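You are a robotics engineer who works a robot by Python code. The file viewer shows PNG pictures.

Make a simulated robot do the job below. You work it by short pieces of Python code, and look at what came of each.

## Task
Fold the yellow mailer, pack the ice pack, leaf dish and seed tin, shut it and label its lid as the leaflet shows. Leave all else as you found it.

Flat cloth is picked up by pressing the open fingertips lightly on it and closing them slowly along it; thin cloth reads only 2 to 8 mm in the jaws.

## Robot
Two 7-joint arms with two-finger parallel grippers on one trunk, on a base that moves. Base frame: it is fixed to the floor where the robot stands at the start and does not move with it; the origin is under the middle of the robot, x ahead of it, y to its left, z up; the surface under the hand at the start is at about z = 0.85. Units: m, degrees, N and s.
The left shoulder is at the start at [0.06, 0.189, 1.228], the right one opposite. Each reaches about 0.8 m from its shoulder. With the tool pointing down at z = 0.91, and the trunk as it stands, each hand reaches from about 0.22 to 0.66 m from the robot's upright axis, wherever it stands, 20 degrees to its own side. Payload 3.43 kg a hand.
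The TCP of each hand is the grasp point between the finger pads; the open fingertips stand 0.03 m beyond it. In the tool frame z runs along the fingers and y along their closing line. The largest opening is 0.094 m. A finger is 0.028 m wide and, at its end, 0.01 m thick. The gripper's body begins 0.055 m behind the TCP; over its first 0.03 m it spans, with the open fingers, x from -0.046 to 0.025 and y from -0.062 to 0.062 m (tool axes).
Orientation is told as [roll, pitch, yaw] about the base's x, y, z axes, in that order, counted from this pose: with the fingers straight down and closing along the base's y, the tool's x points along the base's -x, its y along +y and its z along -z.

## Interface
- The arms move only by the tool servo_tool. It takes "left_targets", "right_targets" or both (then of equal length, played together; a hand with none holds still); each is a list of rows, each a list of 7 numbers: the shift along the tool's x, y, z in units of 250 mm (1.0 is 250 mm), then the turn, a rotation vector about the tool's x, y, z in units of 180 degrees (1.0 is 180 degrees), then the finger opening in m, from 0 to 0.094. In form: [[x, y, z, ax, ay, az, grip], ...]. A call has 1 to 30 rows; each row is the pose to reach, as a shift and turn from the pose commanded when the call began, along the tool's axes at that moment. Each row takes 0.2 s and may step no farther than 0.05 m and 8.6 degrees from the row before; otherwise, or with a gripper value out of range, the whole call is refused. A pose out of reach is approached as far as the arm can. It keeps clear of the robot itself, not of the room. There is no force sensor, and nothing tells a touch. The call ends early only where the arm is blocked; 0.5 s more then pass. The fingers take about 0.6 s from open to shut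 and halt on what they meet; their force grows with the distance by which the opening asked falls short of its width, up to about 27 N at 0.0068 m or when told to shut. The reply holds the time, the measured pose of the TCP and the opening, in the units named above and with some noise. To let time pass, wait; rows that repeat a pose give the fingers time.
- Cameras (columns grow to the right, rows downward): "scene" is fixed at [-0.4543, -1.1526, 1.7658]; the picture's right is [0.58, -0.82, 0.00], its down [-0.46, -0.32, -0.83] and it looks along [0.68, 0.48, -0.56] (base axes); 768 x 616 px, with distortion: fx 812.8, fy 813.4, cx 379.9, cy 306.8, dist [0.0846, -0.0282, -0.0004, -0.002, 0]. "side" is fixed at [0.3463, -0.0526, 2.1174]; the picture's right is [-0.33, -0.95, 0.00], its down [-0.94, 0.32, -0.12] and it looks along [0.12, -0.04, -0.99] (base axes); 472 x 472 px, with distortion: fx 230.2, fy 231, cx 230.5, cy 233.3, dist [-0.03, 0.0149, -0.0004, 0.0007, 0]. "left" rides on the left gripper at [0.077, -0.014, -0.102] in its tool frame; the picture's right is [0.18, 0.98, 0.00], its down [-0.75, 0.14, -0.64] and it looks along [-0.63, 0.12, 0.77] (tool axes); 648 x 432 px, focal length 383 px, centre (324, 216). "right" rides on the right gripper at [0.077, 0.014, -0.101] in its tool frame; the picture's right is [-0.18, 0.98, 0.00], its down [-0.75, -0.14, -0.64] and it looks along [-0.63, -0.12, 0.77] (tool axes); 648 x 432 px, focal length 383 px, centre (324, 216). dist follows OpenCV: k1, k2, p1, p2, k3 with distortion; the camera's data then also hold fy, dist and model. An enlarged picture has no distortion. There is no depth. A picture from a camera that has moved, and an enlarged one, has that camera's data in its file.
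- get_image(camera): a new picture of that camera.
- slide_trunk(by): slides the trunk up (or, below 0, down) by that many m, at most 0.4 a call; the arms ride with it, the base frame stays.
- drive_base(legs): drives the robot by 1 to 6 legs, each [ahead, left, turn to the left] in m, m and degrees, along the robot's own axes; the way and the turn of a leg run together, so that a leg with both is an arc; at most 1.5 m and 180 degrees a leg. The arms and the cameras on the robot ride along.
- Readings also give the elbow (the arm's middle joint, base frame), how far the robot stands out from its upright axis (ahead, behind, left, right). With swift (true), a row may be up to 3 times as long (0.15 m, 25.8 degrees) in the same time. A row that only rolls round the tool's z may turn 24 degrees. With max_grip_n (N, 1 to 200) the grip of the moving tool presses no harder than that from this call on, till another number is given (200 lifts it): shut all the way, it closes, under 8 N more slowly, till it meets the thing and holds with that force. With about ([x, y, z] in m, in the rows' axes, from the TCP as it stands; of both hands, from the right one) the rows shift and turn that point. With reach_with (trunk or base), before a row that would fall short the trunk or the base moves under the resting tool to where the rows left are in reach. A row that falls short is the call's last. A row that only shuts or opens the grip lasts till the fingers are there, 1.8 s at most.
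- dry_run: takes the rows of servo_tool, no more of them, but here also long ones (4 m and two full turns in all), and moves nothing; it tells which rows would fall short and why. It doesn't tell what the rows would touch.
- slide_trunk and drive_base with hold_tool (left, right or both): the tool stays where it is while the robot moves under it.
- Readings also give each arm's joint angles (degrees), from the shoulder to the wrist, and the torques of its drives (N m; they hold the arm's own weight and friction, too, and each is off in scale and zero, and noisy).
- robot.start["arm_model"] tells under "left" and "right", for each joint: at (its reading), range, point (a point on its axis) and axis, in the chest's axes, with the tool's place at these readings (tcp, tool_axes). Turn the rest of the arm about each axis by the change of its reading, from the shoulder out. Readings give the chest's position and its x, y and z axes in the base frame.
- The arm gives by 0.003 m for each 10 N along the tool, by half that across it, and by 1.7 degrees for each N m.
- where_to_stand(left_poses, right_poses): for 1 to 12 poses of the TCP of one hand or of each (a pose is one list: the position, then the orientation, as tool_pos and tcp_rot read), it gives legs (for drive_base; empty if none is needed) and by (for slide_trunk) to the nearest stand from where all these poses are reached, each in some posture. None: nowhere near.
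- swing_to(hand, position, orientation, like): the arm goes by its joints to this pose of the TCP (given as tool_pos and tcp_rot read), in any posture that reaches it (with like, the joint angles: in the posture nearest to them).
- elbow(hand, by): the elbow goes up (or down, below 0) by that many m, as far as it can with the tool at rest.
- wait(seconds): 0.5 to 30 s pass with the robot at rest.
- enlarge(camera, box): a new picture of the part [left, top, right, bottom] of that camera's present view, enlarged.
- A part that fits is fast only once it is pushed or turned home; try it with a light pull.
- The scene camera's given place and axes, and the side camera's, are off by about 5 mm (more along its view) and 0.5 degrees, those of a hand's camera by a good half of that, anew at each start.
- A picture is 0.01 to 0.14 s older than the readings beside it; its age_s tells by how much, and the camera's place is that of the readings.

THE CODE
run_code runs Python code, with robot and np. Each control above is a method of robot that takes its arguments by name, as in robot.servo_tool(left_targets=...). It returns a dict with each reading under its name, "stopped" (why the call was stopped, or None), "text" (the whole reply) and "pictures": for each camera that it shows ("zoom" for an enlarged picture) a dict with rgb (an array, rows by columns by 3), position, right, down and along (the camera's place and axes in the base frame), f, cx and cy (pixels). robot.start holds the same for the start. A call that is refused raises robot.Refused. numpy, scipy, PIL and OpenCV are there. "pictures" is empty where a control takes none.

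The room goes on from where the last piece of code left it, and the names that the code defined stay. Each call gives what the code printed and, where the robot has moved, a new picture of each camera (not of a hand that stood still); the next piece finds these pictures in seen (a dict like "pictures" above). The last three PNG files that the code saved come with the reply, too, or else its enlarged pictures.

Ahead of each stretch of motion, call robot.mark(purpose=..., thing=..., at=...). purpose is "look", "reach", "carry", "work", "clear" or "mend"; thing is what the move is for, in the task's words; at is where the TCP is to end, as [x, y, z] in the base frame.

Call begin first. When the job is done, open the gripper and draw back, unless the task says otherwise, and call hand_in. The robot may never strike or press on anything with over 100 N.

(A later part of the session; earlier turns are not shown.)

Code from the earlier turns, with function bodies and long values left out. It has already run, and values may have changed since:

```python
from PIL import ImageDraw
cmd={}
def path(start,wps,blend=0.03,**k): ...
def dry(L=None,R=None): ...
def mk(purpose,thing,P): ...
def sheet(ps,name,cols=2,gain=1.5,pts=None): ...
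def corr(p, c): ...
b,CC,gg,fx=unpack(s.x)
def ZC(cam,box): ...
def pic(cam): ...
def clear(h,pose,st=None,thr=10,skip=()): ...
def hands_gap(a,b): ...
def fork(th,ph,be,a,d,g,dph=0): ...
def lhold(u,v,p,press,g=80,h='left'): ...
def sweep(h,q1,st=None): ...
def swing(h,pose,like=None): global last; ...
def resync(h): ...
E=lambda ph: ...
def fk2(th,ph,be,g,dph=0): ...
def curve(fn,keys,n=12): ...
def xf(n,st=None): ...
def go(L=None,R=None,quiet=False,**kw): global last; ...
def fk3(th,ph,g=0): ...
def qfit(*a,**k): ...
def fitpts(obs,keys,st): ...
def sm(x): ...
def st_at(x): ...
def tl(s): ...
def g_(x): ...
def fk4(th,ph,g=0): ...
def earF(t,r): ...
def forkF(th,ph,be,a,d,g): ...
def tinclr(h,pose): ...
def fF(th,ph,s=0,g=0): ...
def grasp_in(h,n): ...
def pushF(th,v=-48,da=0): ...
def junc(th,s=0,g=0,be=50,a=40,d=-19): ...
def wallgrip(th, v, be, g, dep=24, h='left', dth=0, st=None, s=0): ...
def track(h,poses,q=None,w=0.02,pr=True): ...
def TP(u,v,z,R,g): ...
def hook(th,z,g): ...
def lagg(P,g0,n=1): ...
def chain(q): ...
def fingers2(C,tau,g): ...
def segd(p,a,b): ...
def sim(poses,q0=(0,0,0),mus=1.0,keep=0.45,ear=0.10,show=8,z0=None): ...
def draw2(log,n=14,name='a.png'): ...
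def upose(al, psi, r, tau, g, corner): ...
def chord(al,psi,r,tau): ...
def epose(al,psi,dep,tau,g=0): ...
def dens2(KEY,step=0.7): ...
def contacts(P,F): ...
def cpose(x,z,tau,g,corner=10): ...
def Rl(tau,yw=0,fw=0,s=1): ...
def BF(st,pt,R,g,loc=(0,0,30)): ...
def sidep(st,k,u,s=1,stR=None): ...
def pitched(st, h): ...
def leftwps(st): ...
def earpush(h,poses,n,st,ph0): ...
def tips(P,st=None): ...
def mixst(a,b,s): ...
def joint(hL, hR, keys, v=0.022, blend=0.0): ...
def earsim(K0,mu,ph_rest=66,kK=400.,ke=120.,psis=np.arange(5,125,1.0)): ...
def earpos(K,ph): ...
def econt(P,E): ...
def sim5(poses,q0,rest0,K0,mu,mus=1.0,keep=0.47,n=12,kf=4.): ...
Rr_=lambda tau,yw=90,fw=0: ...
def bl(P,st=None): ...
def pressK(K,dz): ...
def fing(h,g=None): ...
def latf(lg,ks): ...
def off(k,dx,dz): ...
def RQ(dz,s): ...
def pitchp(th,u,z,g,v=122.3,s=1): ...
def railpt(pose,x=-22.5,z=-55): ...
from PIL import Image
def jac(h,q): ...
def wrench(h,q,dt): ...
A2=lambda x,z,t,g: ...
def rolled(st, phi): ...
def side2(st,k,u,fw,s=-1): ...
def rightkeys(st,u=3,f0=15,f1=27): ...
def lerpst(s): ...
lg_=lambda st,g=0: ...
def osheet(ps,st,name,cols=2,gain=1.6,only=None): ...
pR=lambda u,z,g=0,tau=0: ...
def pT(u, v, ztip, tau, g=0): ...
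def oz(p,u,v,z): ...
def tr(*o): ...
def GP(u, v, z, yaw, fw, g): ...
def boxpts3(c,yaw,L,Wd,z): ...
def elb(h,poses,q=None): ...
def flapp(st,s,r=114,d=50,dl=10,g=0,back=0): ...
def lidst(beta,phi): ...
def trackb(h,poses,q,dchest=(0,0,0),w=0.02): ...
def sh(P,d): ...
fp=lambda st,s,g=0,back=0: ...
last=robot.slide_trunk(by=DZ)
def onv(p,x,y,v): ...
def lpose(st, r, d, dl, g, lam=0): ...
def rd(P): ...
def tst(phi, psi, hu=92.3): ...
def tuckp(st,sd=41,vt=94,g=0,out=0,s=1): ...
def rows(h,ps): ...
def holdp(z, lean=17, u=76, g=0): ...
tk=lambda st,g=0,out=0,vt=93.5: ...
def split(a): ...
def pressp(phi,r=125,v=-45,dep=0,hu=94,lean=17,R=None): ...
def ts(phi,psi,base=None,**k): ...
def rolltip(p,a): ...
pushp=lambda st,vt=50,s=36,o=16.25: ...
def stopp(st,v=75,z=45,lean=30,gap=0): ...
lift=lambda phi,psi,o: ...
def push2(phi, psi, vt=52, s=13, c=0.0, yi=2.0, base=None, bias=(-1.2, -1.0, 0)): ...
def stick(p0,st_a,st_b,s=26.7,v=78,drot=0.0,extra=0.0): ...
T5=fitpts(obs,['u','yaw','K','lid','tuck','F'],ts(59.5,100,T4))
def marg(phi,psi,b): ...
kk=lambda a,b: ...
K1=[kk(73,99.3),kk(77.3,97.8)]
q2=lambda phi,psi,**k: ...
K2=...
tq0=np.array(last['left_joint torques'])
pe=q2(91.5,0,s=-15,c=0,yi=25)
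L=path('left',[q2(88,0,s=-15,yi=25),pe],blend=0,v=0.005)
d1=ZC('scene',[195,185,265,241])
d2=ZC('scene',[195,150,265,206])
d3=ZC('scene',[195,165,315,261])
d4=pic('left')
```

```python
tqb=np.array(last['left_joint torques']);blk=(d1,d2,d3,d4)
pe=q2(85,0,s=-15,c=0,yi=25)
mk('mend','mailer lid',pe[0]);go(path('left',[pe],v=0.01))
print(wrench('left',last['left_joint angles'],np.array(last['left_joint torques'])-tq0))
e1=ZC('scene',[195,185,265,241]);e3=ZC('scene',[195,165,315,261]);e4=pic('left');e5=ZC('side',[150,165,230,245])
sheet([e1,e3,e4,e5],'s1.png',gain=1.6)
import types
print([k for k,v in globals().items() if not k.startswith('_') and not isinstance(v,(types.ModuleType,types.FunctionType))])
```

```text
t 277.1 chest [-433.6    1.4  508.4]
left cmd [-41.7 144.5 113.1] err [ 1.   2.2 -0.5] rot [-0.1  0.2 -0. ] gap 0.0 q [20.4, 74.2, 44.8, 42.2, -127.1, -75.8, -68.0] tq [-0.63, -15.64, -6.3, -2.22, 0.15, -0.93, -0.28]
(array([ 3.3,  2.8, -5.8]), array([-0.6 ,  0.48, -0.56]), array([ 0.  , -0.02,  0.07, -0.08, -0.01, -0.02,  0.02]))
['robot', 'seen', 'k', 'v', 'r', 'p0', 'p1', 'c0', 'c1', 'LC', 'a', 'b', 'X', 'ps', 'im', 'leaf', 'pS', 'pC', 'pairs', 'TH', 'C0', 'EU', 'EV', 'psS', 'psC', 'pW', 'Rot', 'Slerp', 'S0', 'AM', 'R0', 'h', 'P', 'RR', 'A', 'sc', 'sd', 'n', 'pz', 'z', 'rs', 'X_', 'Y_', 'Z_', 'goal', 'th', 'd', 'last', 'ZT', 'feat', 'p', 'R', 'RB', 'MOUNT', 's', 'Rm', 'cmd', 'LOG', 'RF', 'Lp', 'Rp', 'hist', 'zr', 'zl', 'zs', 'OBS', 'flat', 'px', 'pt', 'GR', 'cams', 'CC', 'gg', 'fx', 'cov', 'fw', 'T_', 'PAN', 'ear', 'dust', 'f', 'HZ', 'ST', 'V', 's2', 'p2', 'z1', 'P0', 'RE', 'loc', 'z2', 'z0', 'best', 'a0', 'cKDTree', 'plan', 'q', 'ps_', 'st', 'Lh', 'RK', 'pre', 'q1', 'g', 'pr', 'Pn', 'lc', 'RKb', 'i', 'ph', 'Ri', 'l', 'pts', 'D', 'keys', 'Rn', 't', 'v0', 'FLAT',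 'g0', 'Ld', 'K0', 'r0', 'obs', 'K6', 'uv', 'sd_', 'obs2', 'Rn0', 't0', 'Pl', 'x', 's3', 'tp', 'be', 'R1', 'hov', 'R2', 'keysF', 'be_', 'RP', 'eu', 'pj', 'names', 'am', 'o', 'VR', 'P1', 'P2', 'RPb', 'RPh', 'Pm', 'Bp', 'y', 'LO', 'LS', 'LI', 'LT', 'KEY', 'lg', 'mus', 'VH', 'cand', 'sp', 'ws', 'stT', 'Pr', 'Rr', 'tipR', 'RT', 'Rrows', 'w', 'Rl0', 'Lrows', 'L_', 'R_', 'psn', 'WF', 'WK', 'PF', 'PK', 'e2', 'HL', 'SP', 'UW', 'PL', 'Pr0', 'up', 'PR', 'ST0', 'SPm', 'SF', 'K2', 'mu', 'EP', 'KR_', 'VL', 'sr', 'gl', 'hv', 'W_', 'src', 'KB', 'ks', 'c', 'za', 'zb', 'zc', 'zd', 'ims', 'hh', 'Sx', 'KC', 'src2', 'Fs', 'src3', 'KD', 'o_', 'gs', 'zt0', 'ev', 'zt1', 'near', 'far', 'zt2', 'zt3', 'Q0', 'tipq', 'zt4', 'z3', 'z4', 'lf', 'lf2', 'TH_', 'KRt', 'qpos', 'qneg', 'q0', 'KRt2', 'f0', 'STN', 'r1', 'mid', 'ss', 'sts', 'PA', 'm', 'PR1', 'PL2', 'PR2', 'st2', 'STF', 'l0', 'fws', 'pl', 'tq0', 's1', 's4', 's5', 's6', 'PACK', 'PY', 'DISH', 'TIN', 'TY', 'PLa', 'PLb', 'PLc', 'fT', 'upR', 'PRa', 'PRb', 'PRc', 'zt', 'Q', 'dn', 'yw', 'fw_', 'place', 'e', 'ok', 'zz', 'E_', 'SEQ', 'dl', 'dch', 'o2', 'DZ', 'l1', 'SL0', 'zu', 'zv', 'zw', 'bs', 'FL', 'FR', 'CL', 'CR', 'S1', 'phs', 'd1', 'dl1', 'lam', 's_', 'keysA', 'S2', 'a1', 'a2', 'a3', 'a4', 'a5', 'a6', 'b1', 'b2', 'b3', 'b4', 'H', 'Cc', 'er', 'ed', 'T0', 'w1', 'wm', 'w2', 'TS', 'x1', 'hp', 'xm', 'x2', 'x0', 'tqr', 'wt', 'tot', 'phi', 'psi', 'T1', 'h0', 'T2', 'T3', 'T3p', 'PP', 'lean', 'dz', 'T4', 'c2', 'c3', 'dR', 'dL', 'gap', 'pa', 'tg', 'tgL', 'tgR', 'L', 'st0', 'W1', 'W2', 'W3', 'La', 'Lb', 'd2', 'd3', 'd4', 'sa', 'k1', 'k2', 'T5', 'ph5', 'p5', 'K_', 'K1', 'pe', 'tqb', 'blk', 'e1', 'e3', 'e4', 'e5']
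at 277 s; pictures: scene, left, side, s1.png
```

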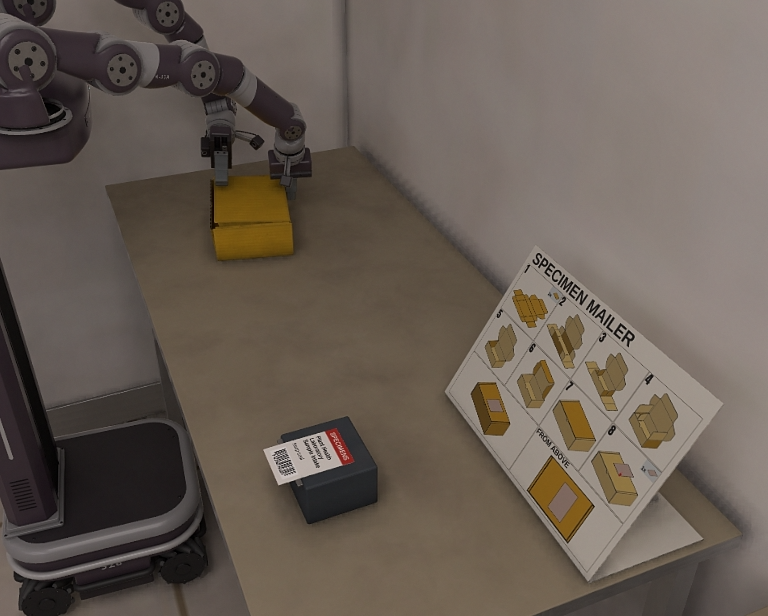

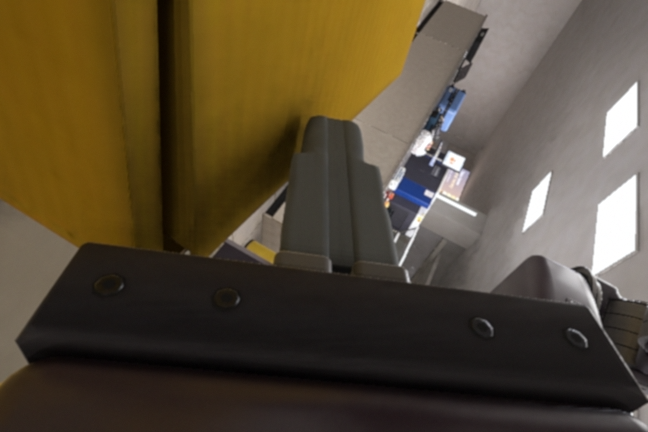

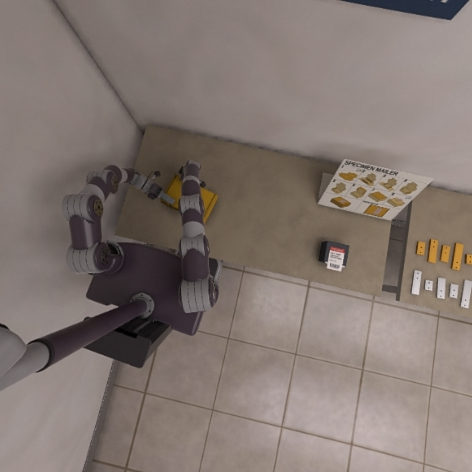

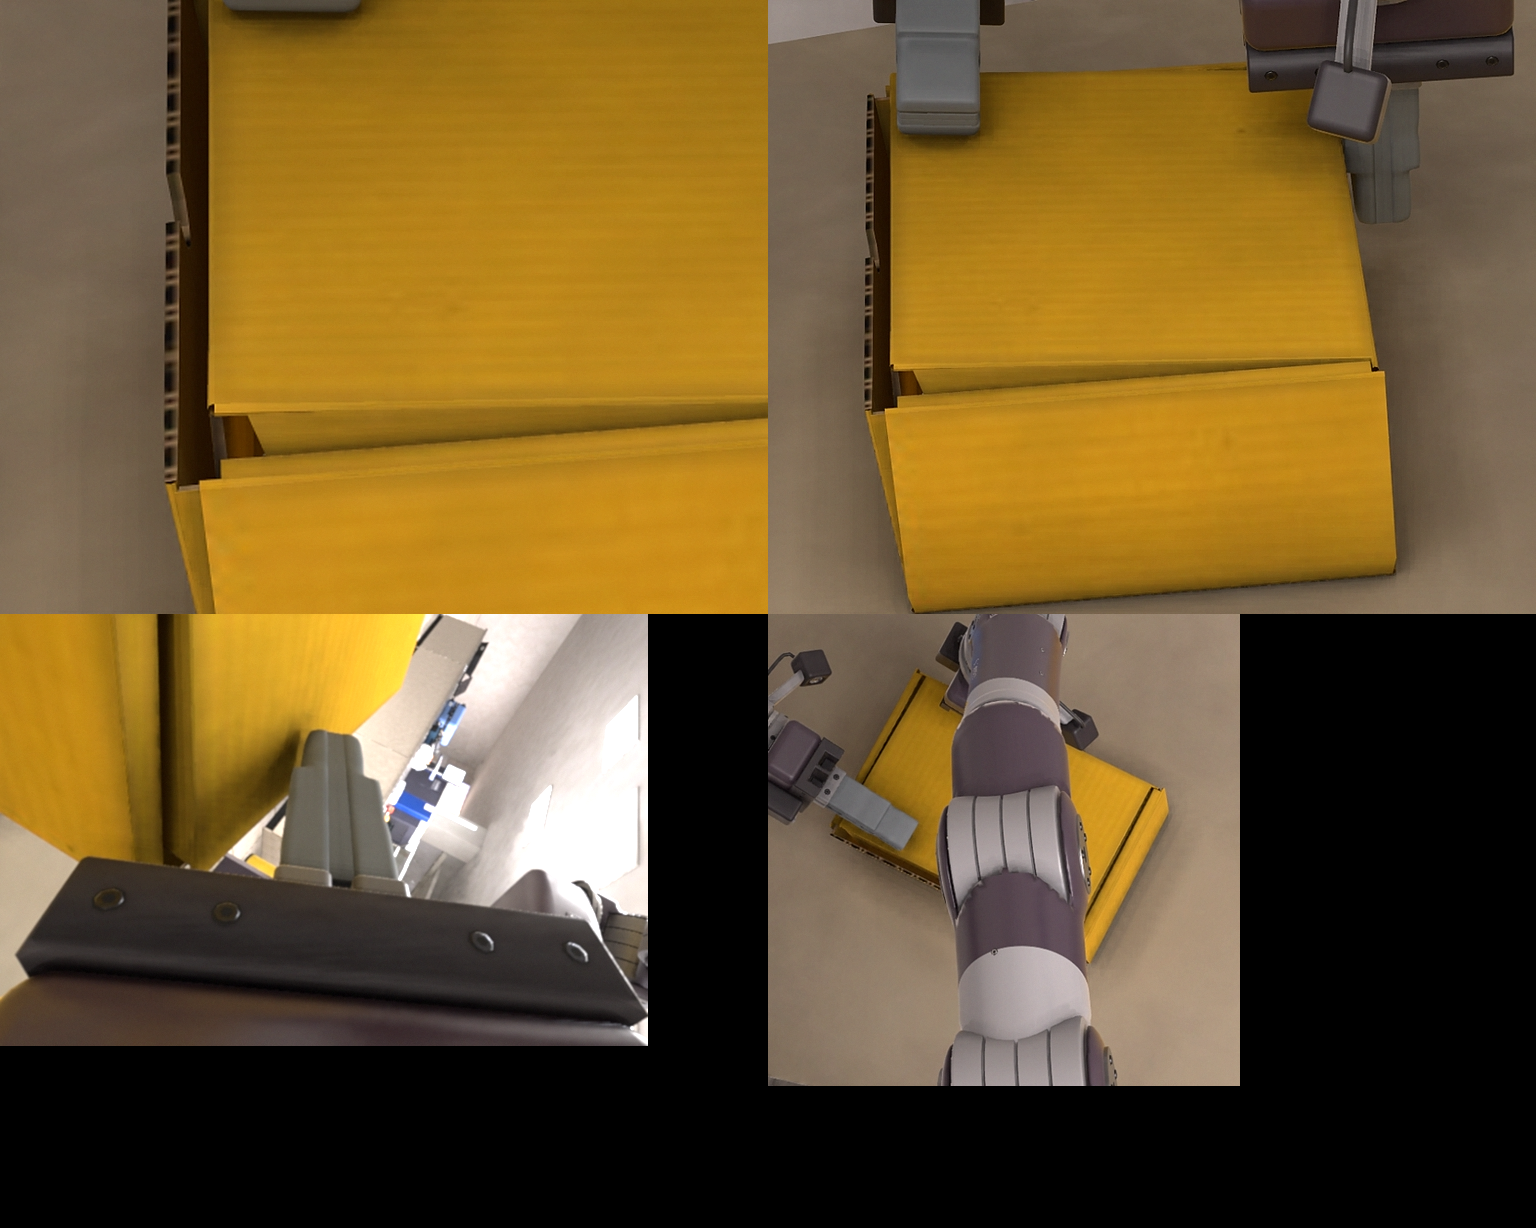

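```python
for k in ['PACK','PY','DISH','TIN','TY','place','fT']: print(k,globals()[k])
pics={k:v for k,v in globals().items() if isinstance(v,dict) and 'rgb' in v}
print(list(pics))
ks_=['a1','a2','a3','a4','a5','a6','zu','zv','zw','z3','z4','b1','b2','b3','b4','c1','c2','c3','zt','zz']
ks_=[k for k in ks_ if k in pics]
S_=Image.new('RGB',(5*384,4*307))
for i,k in enumerate(ks_):
    im=Image.fromarray(np.clip(pics[k]['rgb']*1.5,0,255).astype(np.uint8));im.thumbnail((384,307));ImageDraw.Draw(im).text((5,5),k,fill=(255,0,0));S_.paste(im,((i%5)*384,(i//5)*307))
S_.save('s1.png')
import os;print(sorted(os.listdir('.'))[:100])
```

```text
PACK [212.6 303.3]
PY 12.2
DISH [-220.3  220. ]
TIN [-161.8 -251.3]
TY -64.9
place (-14, -10)
fT 18
['p1', 'c1', 'pS', 'pC', 'pW', 'sc', 'sd', 'pz', 'zl', 'zs', 's2', 'p2', 'z1', 'z2', 'pr', 'v0', 'sd_', 's3', 'psn', 'za', 'zb', 'zc', 'zd', 'zt0', 'zt1', 'zt2', 'zt3', 'zt4', 'z3', 'z4', 'lf2', 'pl', 's1', 's4', 's6', 'zt', 'zu', 'zv', 'zw', 'd1', 'a1', 'a2', 'a3', 'a4', 'a6', 'b1', 'b2', 'b3', 'b4', 'c2', 'c3', 'd2', 'd3', 'd4', 'e1', 'e3', 'e4', 'e5']
['.link', '.mark', '.new', '.shown', 'a.png', 'b.png', 'c.png', 'cmp.png', 'now.json', 'o.png', 'o2.png', 'pics', 'printed.txt', 's1.png', 's2.png', 'zl.png']
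at 277 s; pictures: s1.png
```

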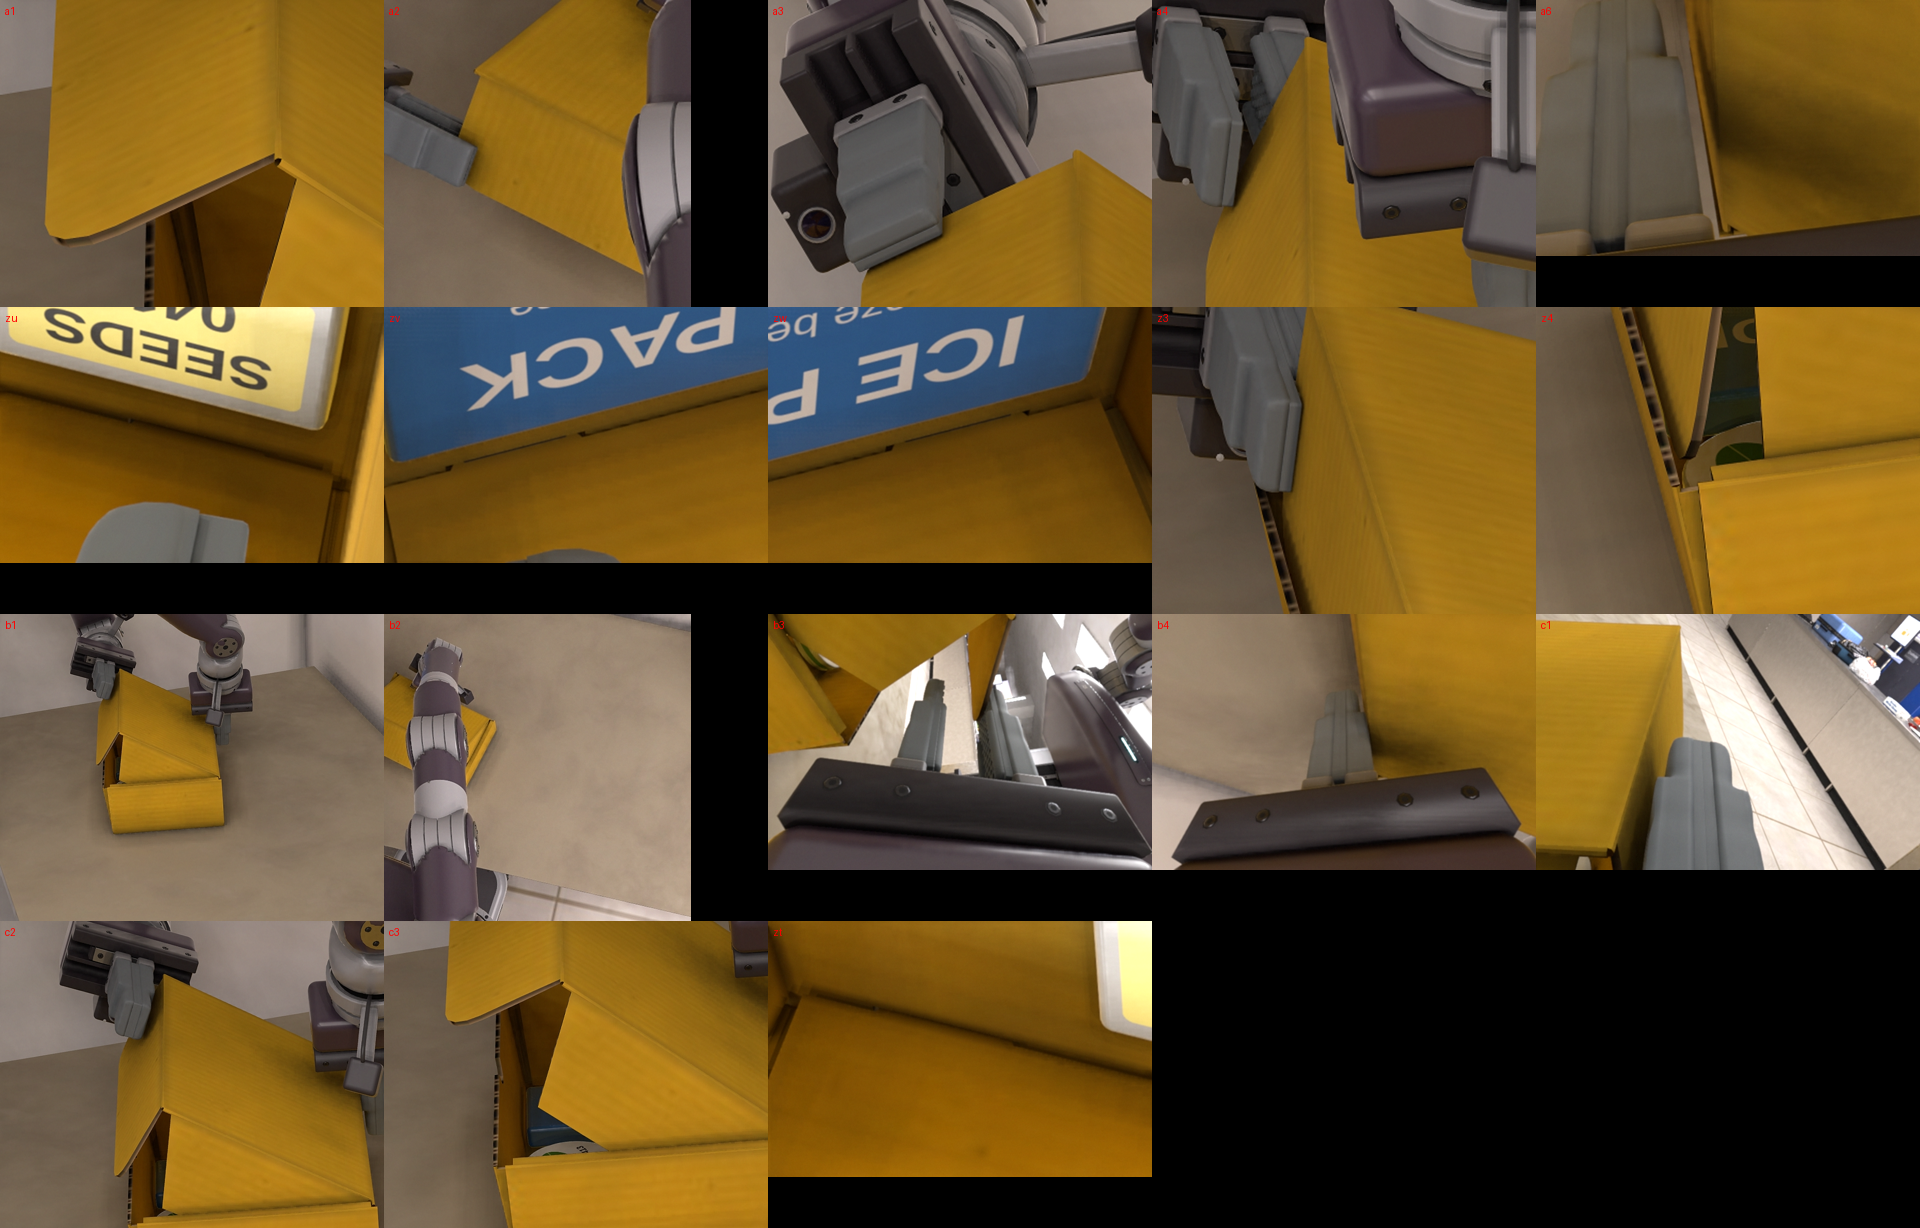

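```python
fs=sorted(os.listdir('pics'),key=lambda f:os.path.getmtime('pics/'+f));print(len(fs));print(fs[-260:]);print(os.getcwd())
```

```text
2370
['216_side.png', '097_left.json', '345_zoom.png', '966_zoom.png', '519_zoom.png', '933_right.json', '772_right.png', '513_zoom.png', '316_zoom.png', '261_right.json', '539_side.png', '799_zoom.json', '511_left.json', '712_right.png', '965_zoom.json', '260_zoom.png', '127_right.png', '981_scene.json', '455_zoom.json', '840_side.json', '160_zoom.json', '848_left.png', '848_scene.json', '538_left.png', '652_scene.json', '594_zoom.png', '189_scene.json', '368_zoom.png', '417_side.png', '411_side.png', '220_zoom.json', '763_right.json', '742_left.json', '180_zoom.png', '874_left.png', '028_zoom.png', '793_zoom.json', '256_scene.json', '638_scene.json', '059_left.json', '608_zoom.json', '966_zoom.json', '614_zoom.json', '742_side.json', '607_zoom.json', '831_right.png', '770_zoom.png', '529_left.png', '755_scene.png', '536_zoom.json', '879_side.png', '902_right.png', '824_zoom.png', '164_side.png', '656_right.json', '165_left.png', '017_zoom.png', '720_left.png', '820_zoom.png', '205_zoom.png', '314_scene.json', '230_scene.png', '609_zoom.json', '302_left.json', '009_zoom.json', '056_left.png', '227_zoom.json', '308_right.json', '836_zoom.png', '368_zoom.json', '079_zoom.json', '451_right.json', '366_left.json', '952_zoom.json', '728_right.json', '267_zoom.png', '726_scene.png', '194_zoom.png', '091_zoom.json', '783_right.png', '763_side.png', '975_left.json', '604_left.png', '490_scene.png', '950_zoom.json', '034_zoom.png', '217_zoom.png', '002_zoom.png', '449_right.png', '864_zoom.png', '028_zoom.json', '322_scene.png', '913_zoom.json', '294_left.png', '821_zoom.json', '903_right.json', '139_side.png', '390_scene.json', '266_zoom.json',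 '599_scene.json', '360_side.png', '383_left.json', '125_scene.json', '942_left.png', '679_side.png', '162_zoom.png', '212_side.png', '795_scene.json', '467_right.json', '210_zoom.png', '690_left.png', '156_left.png', '279_zoom.png', '569_side.png', '502_right.png', '772_side.json', '889_right.png', '198_zoom.png', '573_left.png', '454_zoom.png', '980_zoom.json', '262_side.json', '097_side.png', '166_right.json', '698_side.json', '619_scene.png', '643_zoom.json', '067_right.json', '319_zoom.json', '632_side.png', '182_side.json', '845_zoom.json', '826_zoom.json', '590_left.png', '588_zoom.png', '927_zoom.json', '161_zoom.json', '182_scene.json', '815_right.png', '941_zoom.png', '235_scene.json', '499_zoom.png', '134_left.png', '212_right.json', '480_scene.json', '923_right.png', '019_zoom.png', '352_zoom.png', '268_left.json', '759_zoom.png', '048_side.png', '092_right.json', '026_zoom.png', '156_scene.json', '592_scene.png', '139_scene.json', '047_side.png', '645_right.json', '749_left.png', '974_left.json', '386_zoom.png', '146_zoom.png', '157_left.png', '148_side.json', '360_scene.png', '795_left.json', '005_zoom.json', '933_side.json', '166_right.png', '015_zoom.png', '881_zoom.png', '627_side.png', '124_zoom.png', '395_side.json', '907_zoom.png', '436_right.json', '178_zoom.png', '569_scene.png', '817_zoom.json', '844_zoom.png', '539_left.png', '529_right.png', '772_side.png', '716_left.json', '354_side.png', '601_zoom.png', '644_zoom.png', '348_right.json', '445_zoom.json', '761_right.json', '476_left.png', '674_side.json', '001_scene.json', '619_right.json', '125_left.png', '447_right.png', '628_zoom.json', '448_right.png', '523_zoom.json', '859_right.json', '235_side.json', '703_side.png', '275_zoom.json', '724_zoom.png', '490_scene.json', '340_scene.json', '562_zoom.json',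 '636_side.png', '371_scene.json', '693_zoom.json', '980_zoom.png', '060_left.png', '134_right.png', '373_scene.json', '541_zoom.json', '911_zoom.json', '268_left.png', '000_right.json', '808_right.json', '509_zoom.json', '545_zoom.png', '797_zoom.png', '529_left.json', '000_side.png', '755_left.png', '824_zoom.json', '164_side.json', '045_side.json', '963_side.png', '428_right.json', '831_left.png', '463_zoom.png', '598_right.json', '960_left.json', '134_left.json', '931_left.png', '182_side.png', '831_side.png', '077_left.json', '201_right.json', '534_right.json', '738_left.png', '816_right.json', '488_right.png', '149_zoom.png', '092_scene.json', '212_right.png', '069_right.png', '061_left.png', '031_zoom.png', '636_right.png', '544_right.json', '545_zoom.json', '542_zoom.png', '636_scene.png', '933_scene.png', '840_scene.png', '297_side.png', '501_left.png', '961_scene.json']
/workdir/runs/start0
at 277 s; pictures: none, as the robot has not moved
```

```python
import json
fs=sorted([f for f in os.listdir('pics') if f.endswith('.png')],key=lambda f:int(f.split('_')[0]));print(fs[-3:])
print(open('pics/'+[f for f in fs if 'zoom' in f][-1][:-4]+'.json').read()[:700])
zf=[f for f in fs if 'zoom' in f and int(f.split('_')[0])>=820]
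print(len(zf))
S_=Image.new('RGB',(12*160,int(np.ceil(len(zf)/12))*130))
for i,f in enumerate(zf):
    im=Image.open('pics/'+f).convert('RGB').point(lambda x:min(255,int(x*1.4)));im.thumbnail((160,130));ImageDraw.Draw(im).text((3,3),f[:4],fill=(255,0,0));S_.paste(im,((i%12)*160,(i//12)*130))
S_.save('s1.png')
```

```text
['981_scene.png', '981_right.png', '981_side.png']
{"position": [0.3463, -0.0526, 2.1174], "right": [-0.3263, -0.9453, 0.0], "down": [-0.938, 0.3238, -0.1236], "along": [0.1168, -0.0403, -0.9923], "f": 1349.3, "cx": 474.8, "cy": 402.2, "age_s": 0.032}
73
at 277 s; pictures: s1.png
```

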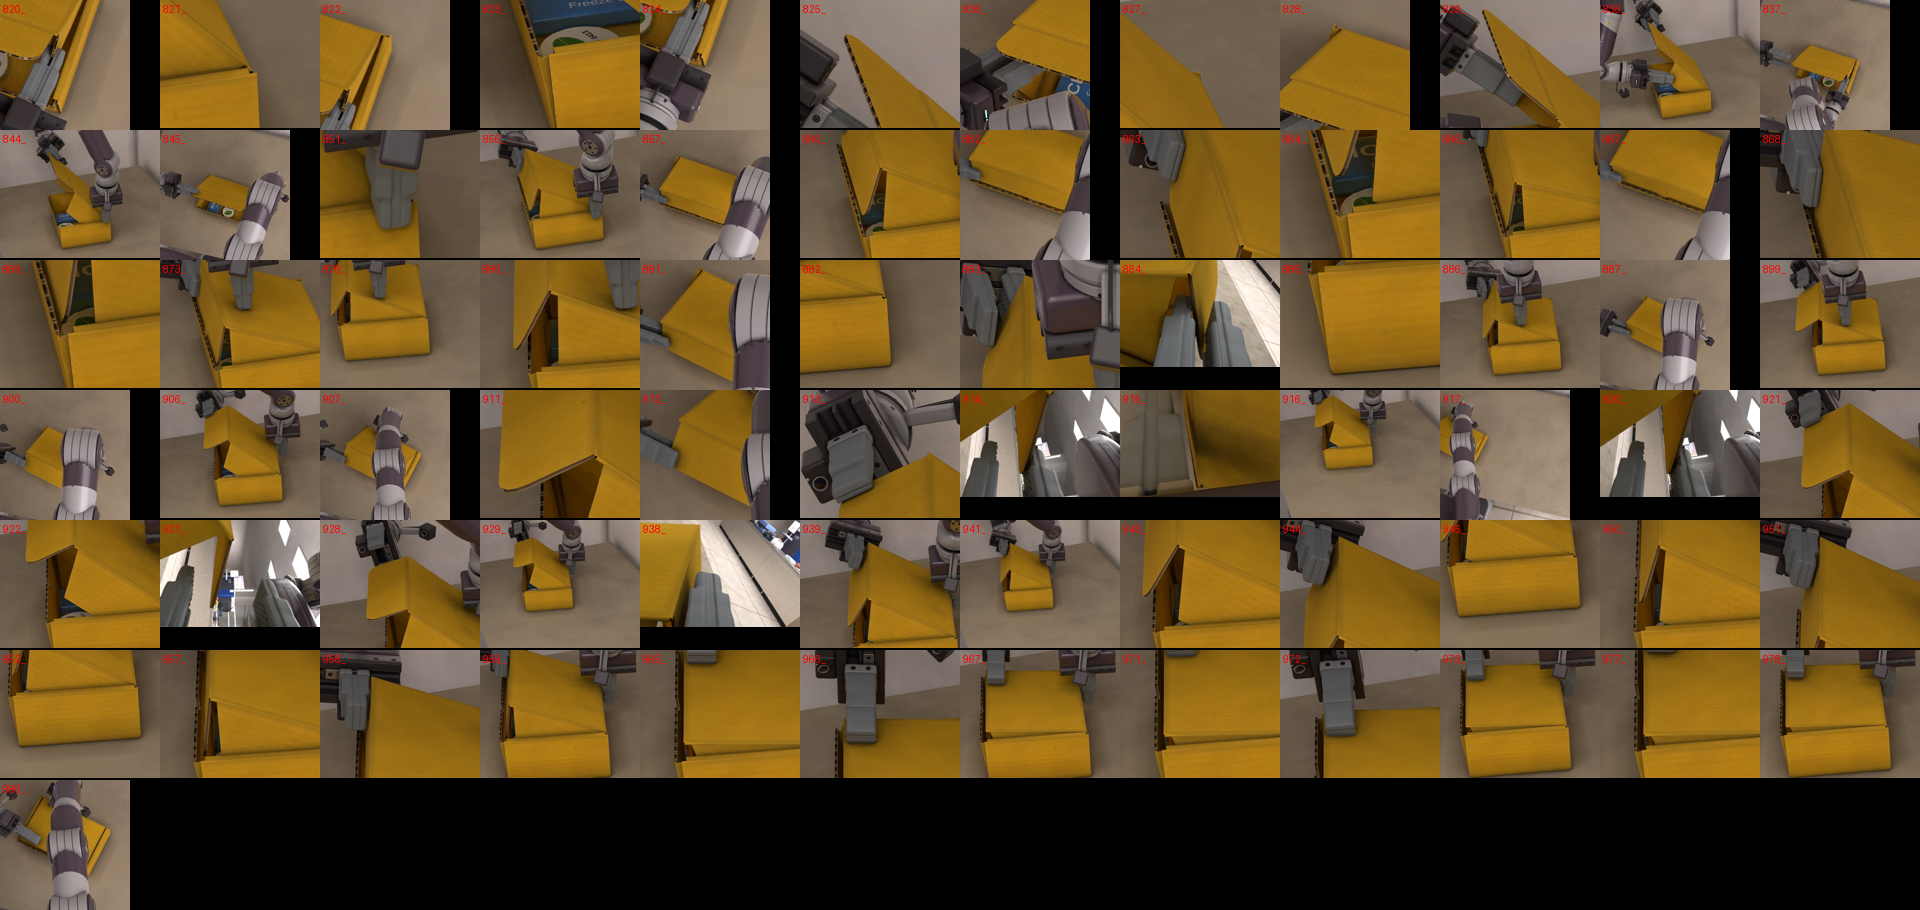

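```python
def cs(zf,name,n=10,w=192,h=150):
    S_=Image.new('RGB',(n*w,int(np.ceil(len(zf)/n))*h))
    for i,f in enumerate(zf):
        im=Image.open('pics/'+f).convert('RGB').point(lambda x:min(255,int(x*1.4)));im.thumbnail((w,h));ImageDraw.Draw(im).text((3,3),f[:6],fill=(255,0,0));S_.paste(im,((i%n)*w,(i//n)*h))
    S_.save(name)
cs([f for f in fs if ('zoom' in f) and 690<=int(f.split('_')[0])<820],'s1.png')
cs([f for f in fs if ('left' in f or 'right' in f) and 720<=int(f.split('_')[0])<860],'s2.png')
```

```text
at 277 s; pictures: s1.png, s2.png
```

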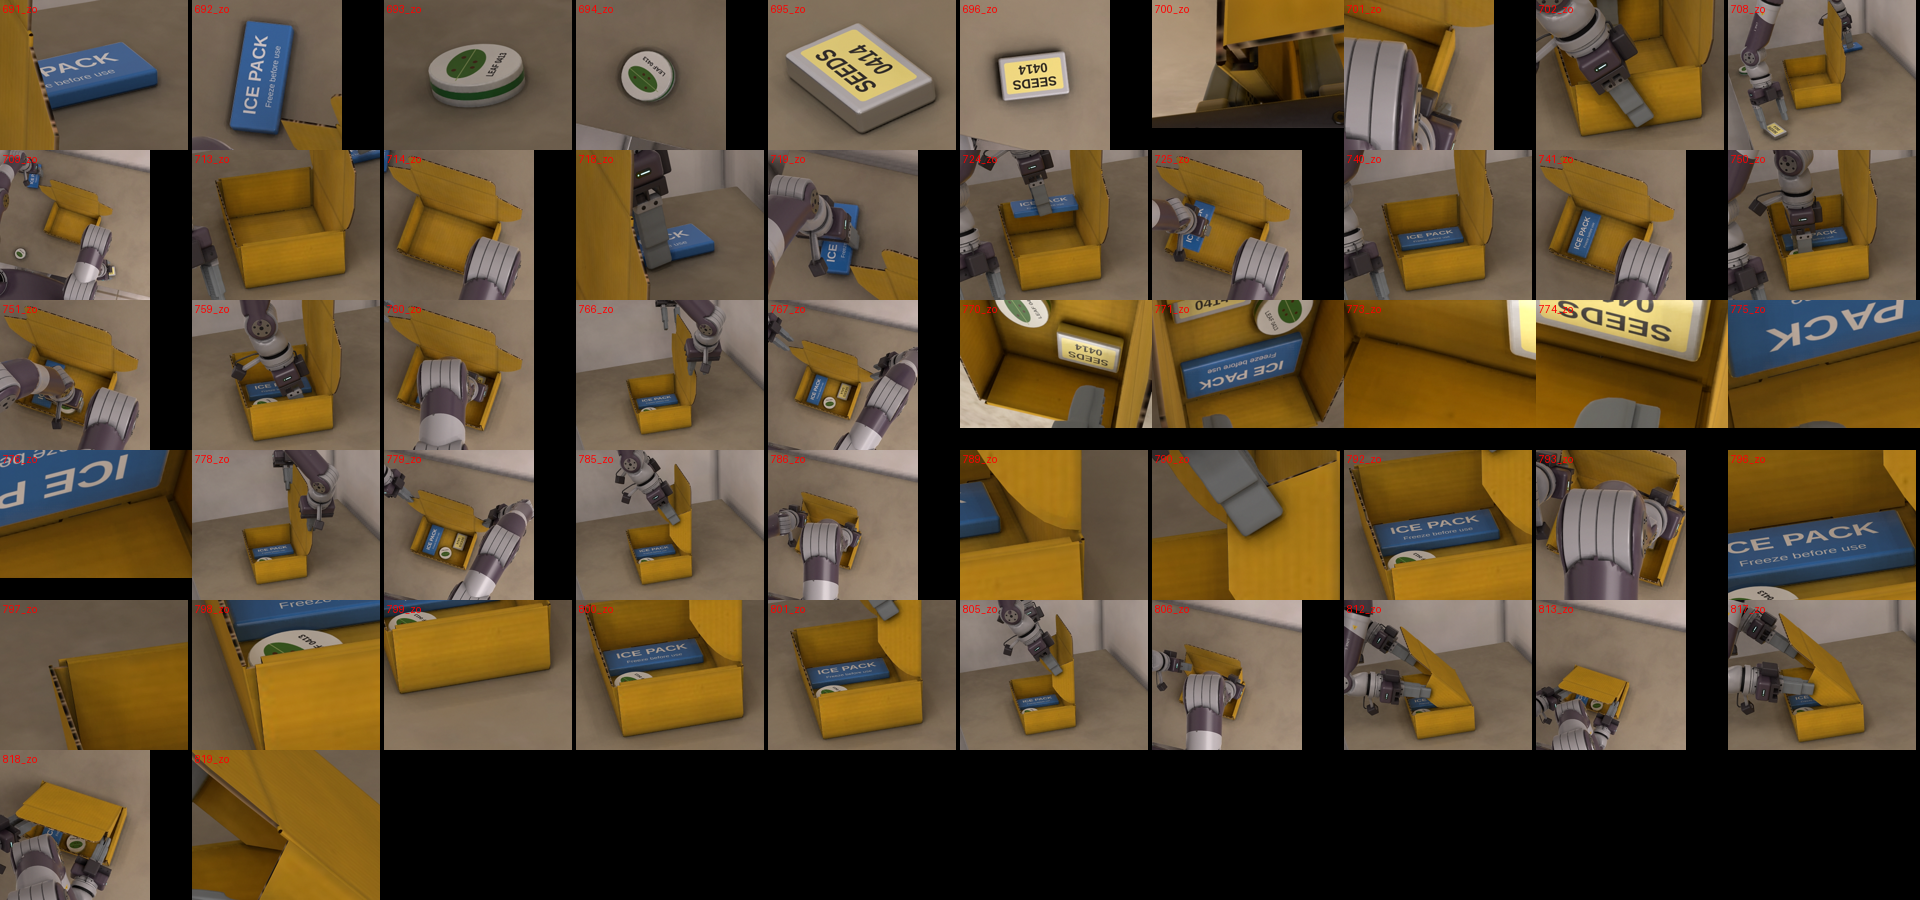

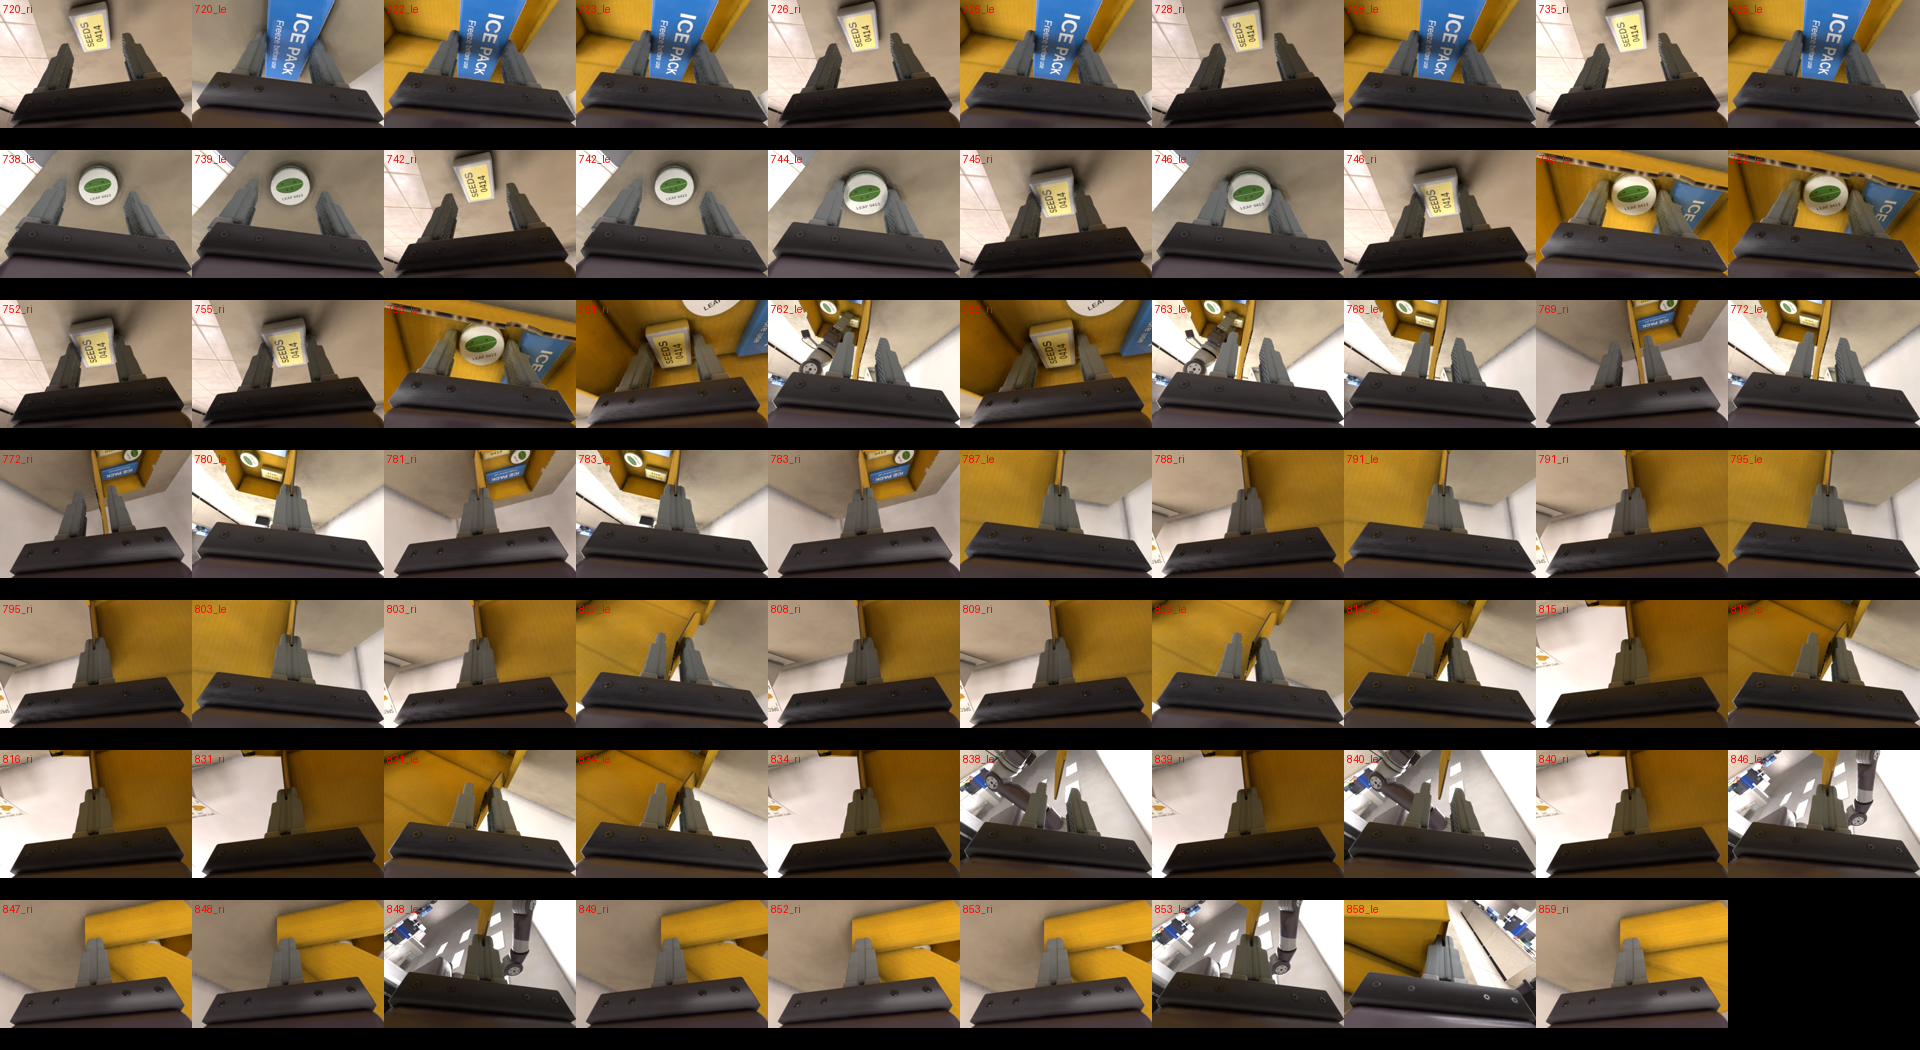

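```python
def LD(f,cam):
    j=json.load(open('pics/'+f+'.json'));p={k:(np.array(v) if isinstance(v,list) else v) for k,v in j.items()};p['rgb']=np.array(Image.open('pics/'+f+'.png').convert('RGB'));return corr(p,CC[cam])
g691=LD('691_zoom','scene');g693=LD('693_zoom','scene');g695=LD('695_zoom','scene');g779=LD('779_zoom','side');g767=LD('767_zoom','side')
g692=LD('692_zoom','side');g694=LD('694_zoom','side');g696=LD('696_zoom','side')
g922=LD('922_zoom','scene');g943=LD('943_zoom','scene');g950=LD('950_zoom','scene');g957=LD('957_zoom','scene');g845=LD('845_zoom','side')
sheet([g691,g693,g695,g779],'s1.png',gain=1.5)
sheet([g922,g943,g950,g957],'s2.png',gain=2.4)
```

```text
at 277 s; pictures: s1.png, s2.png
```

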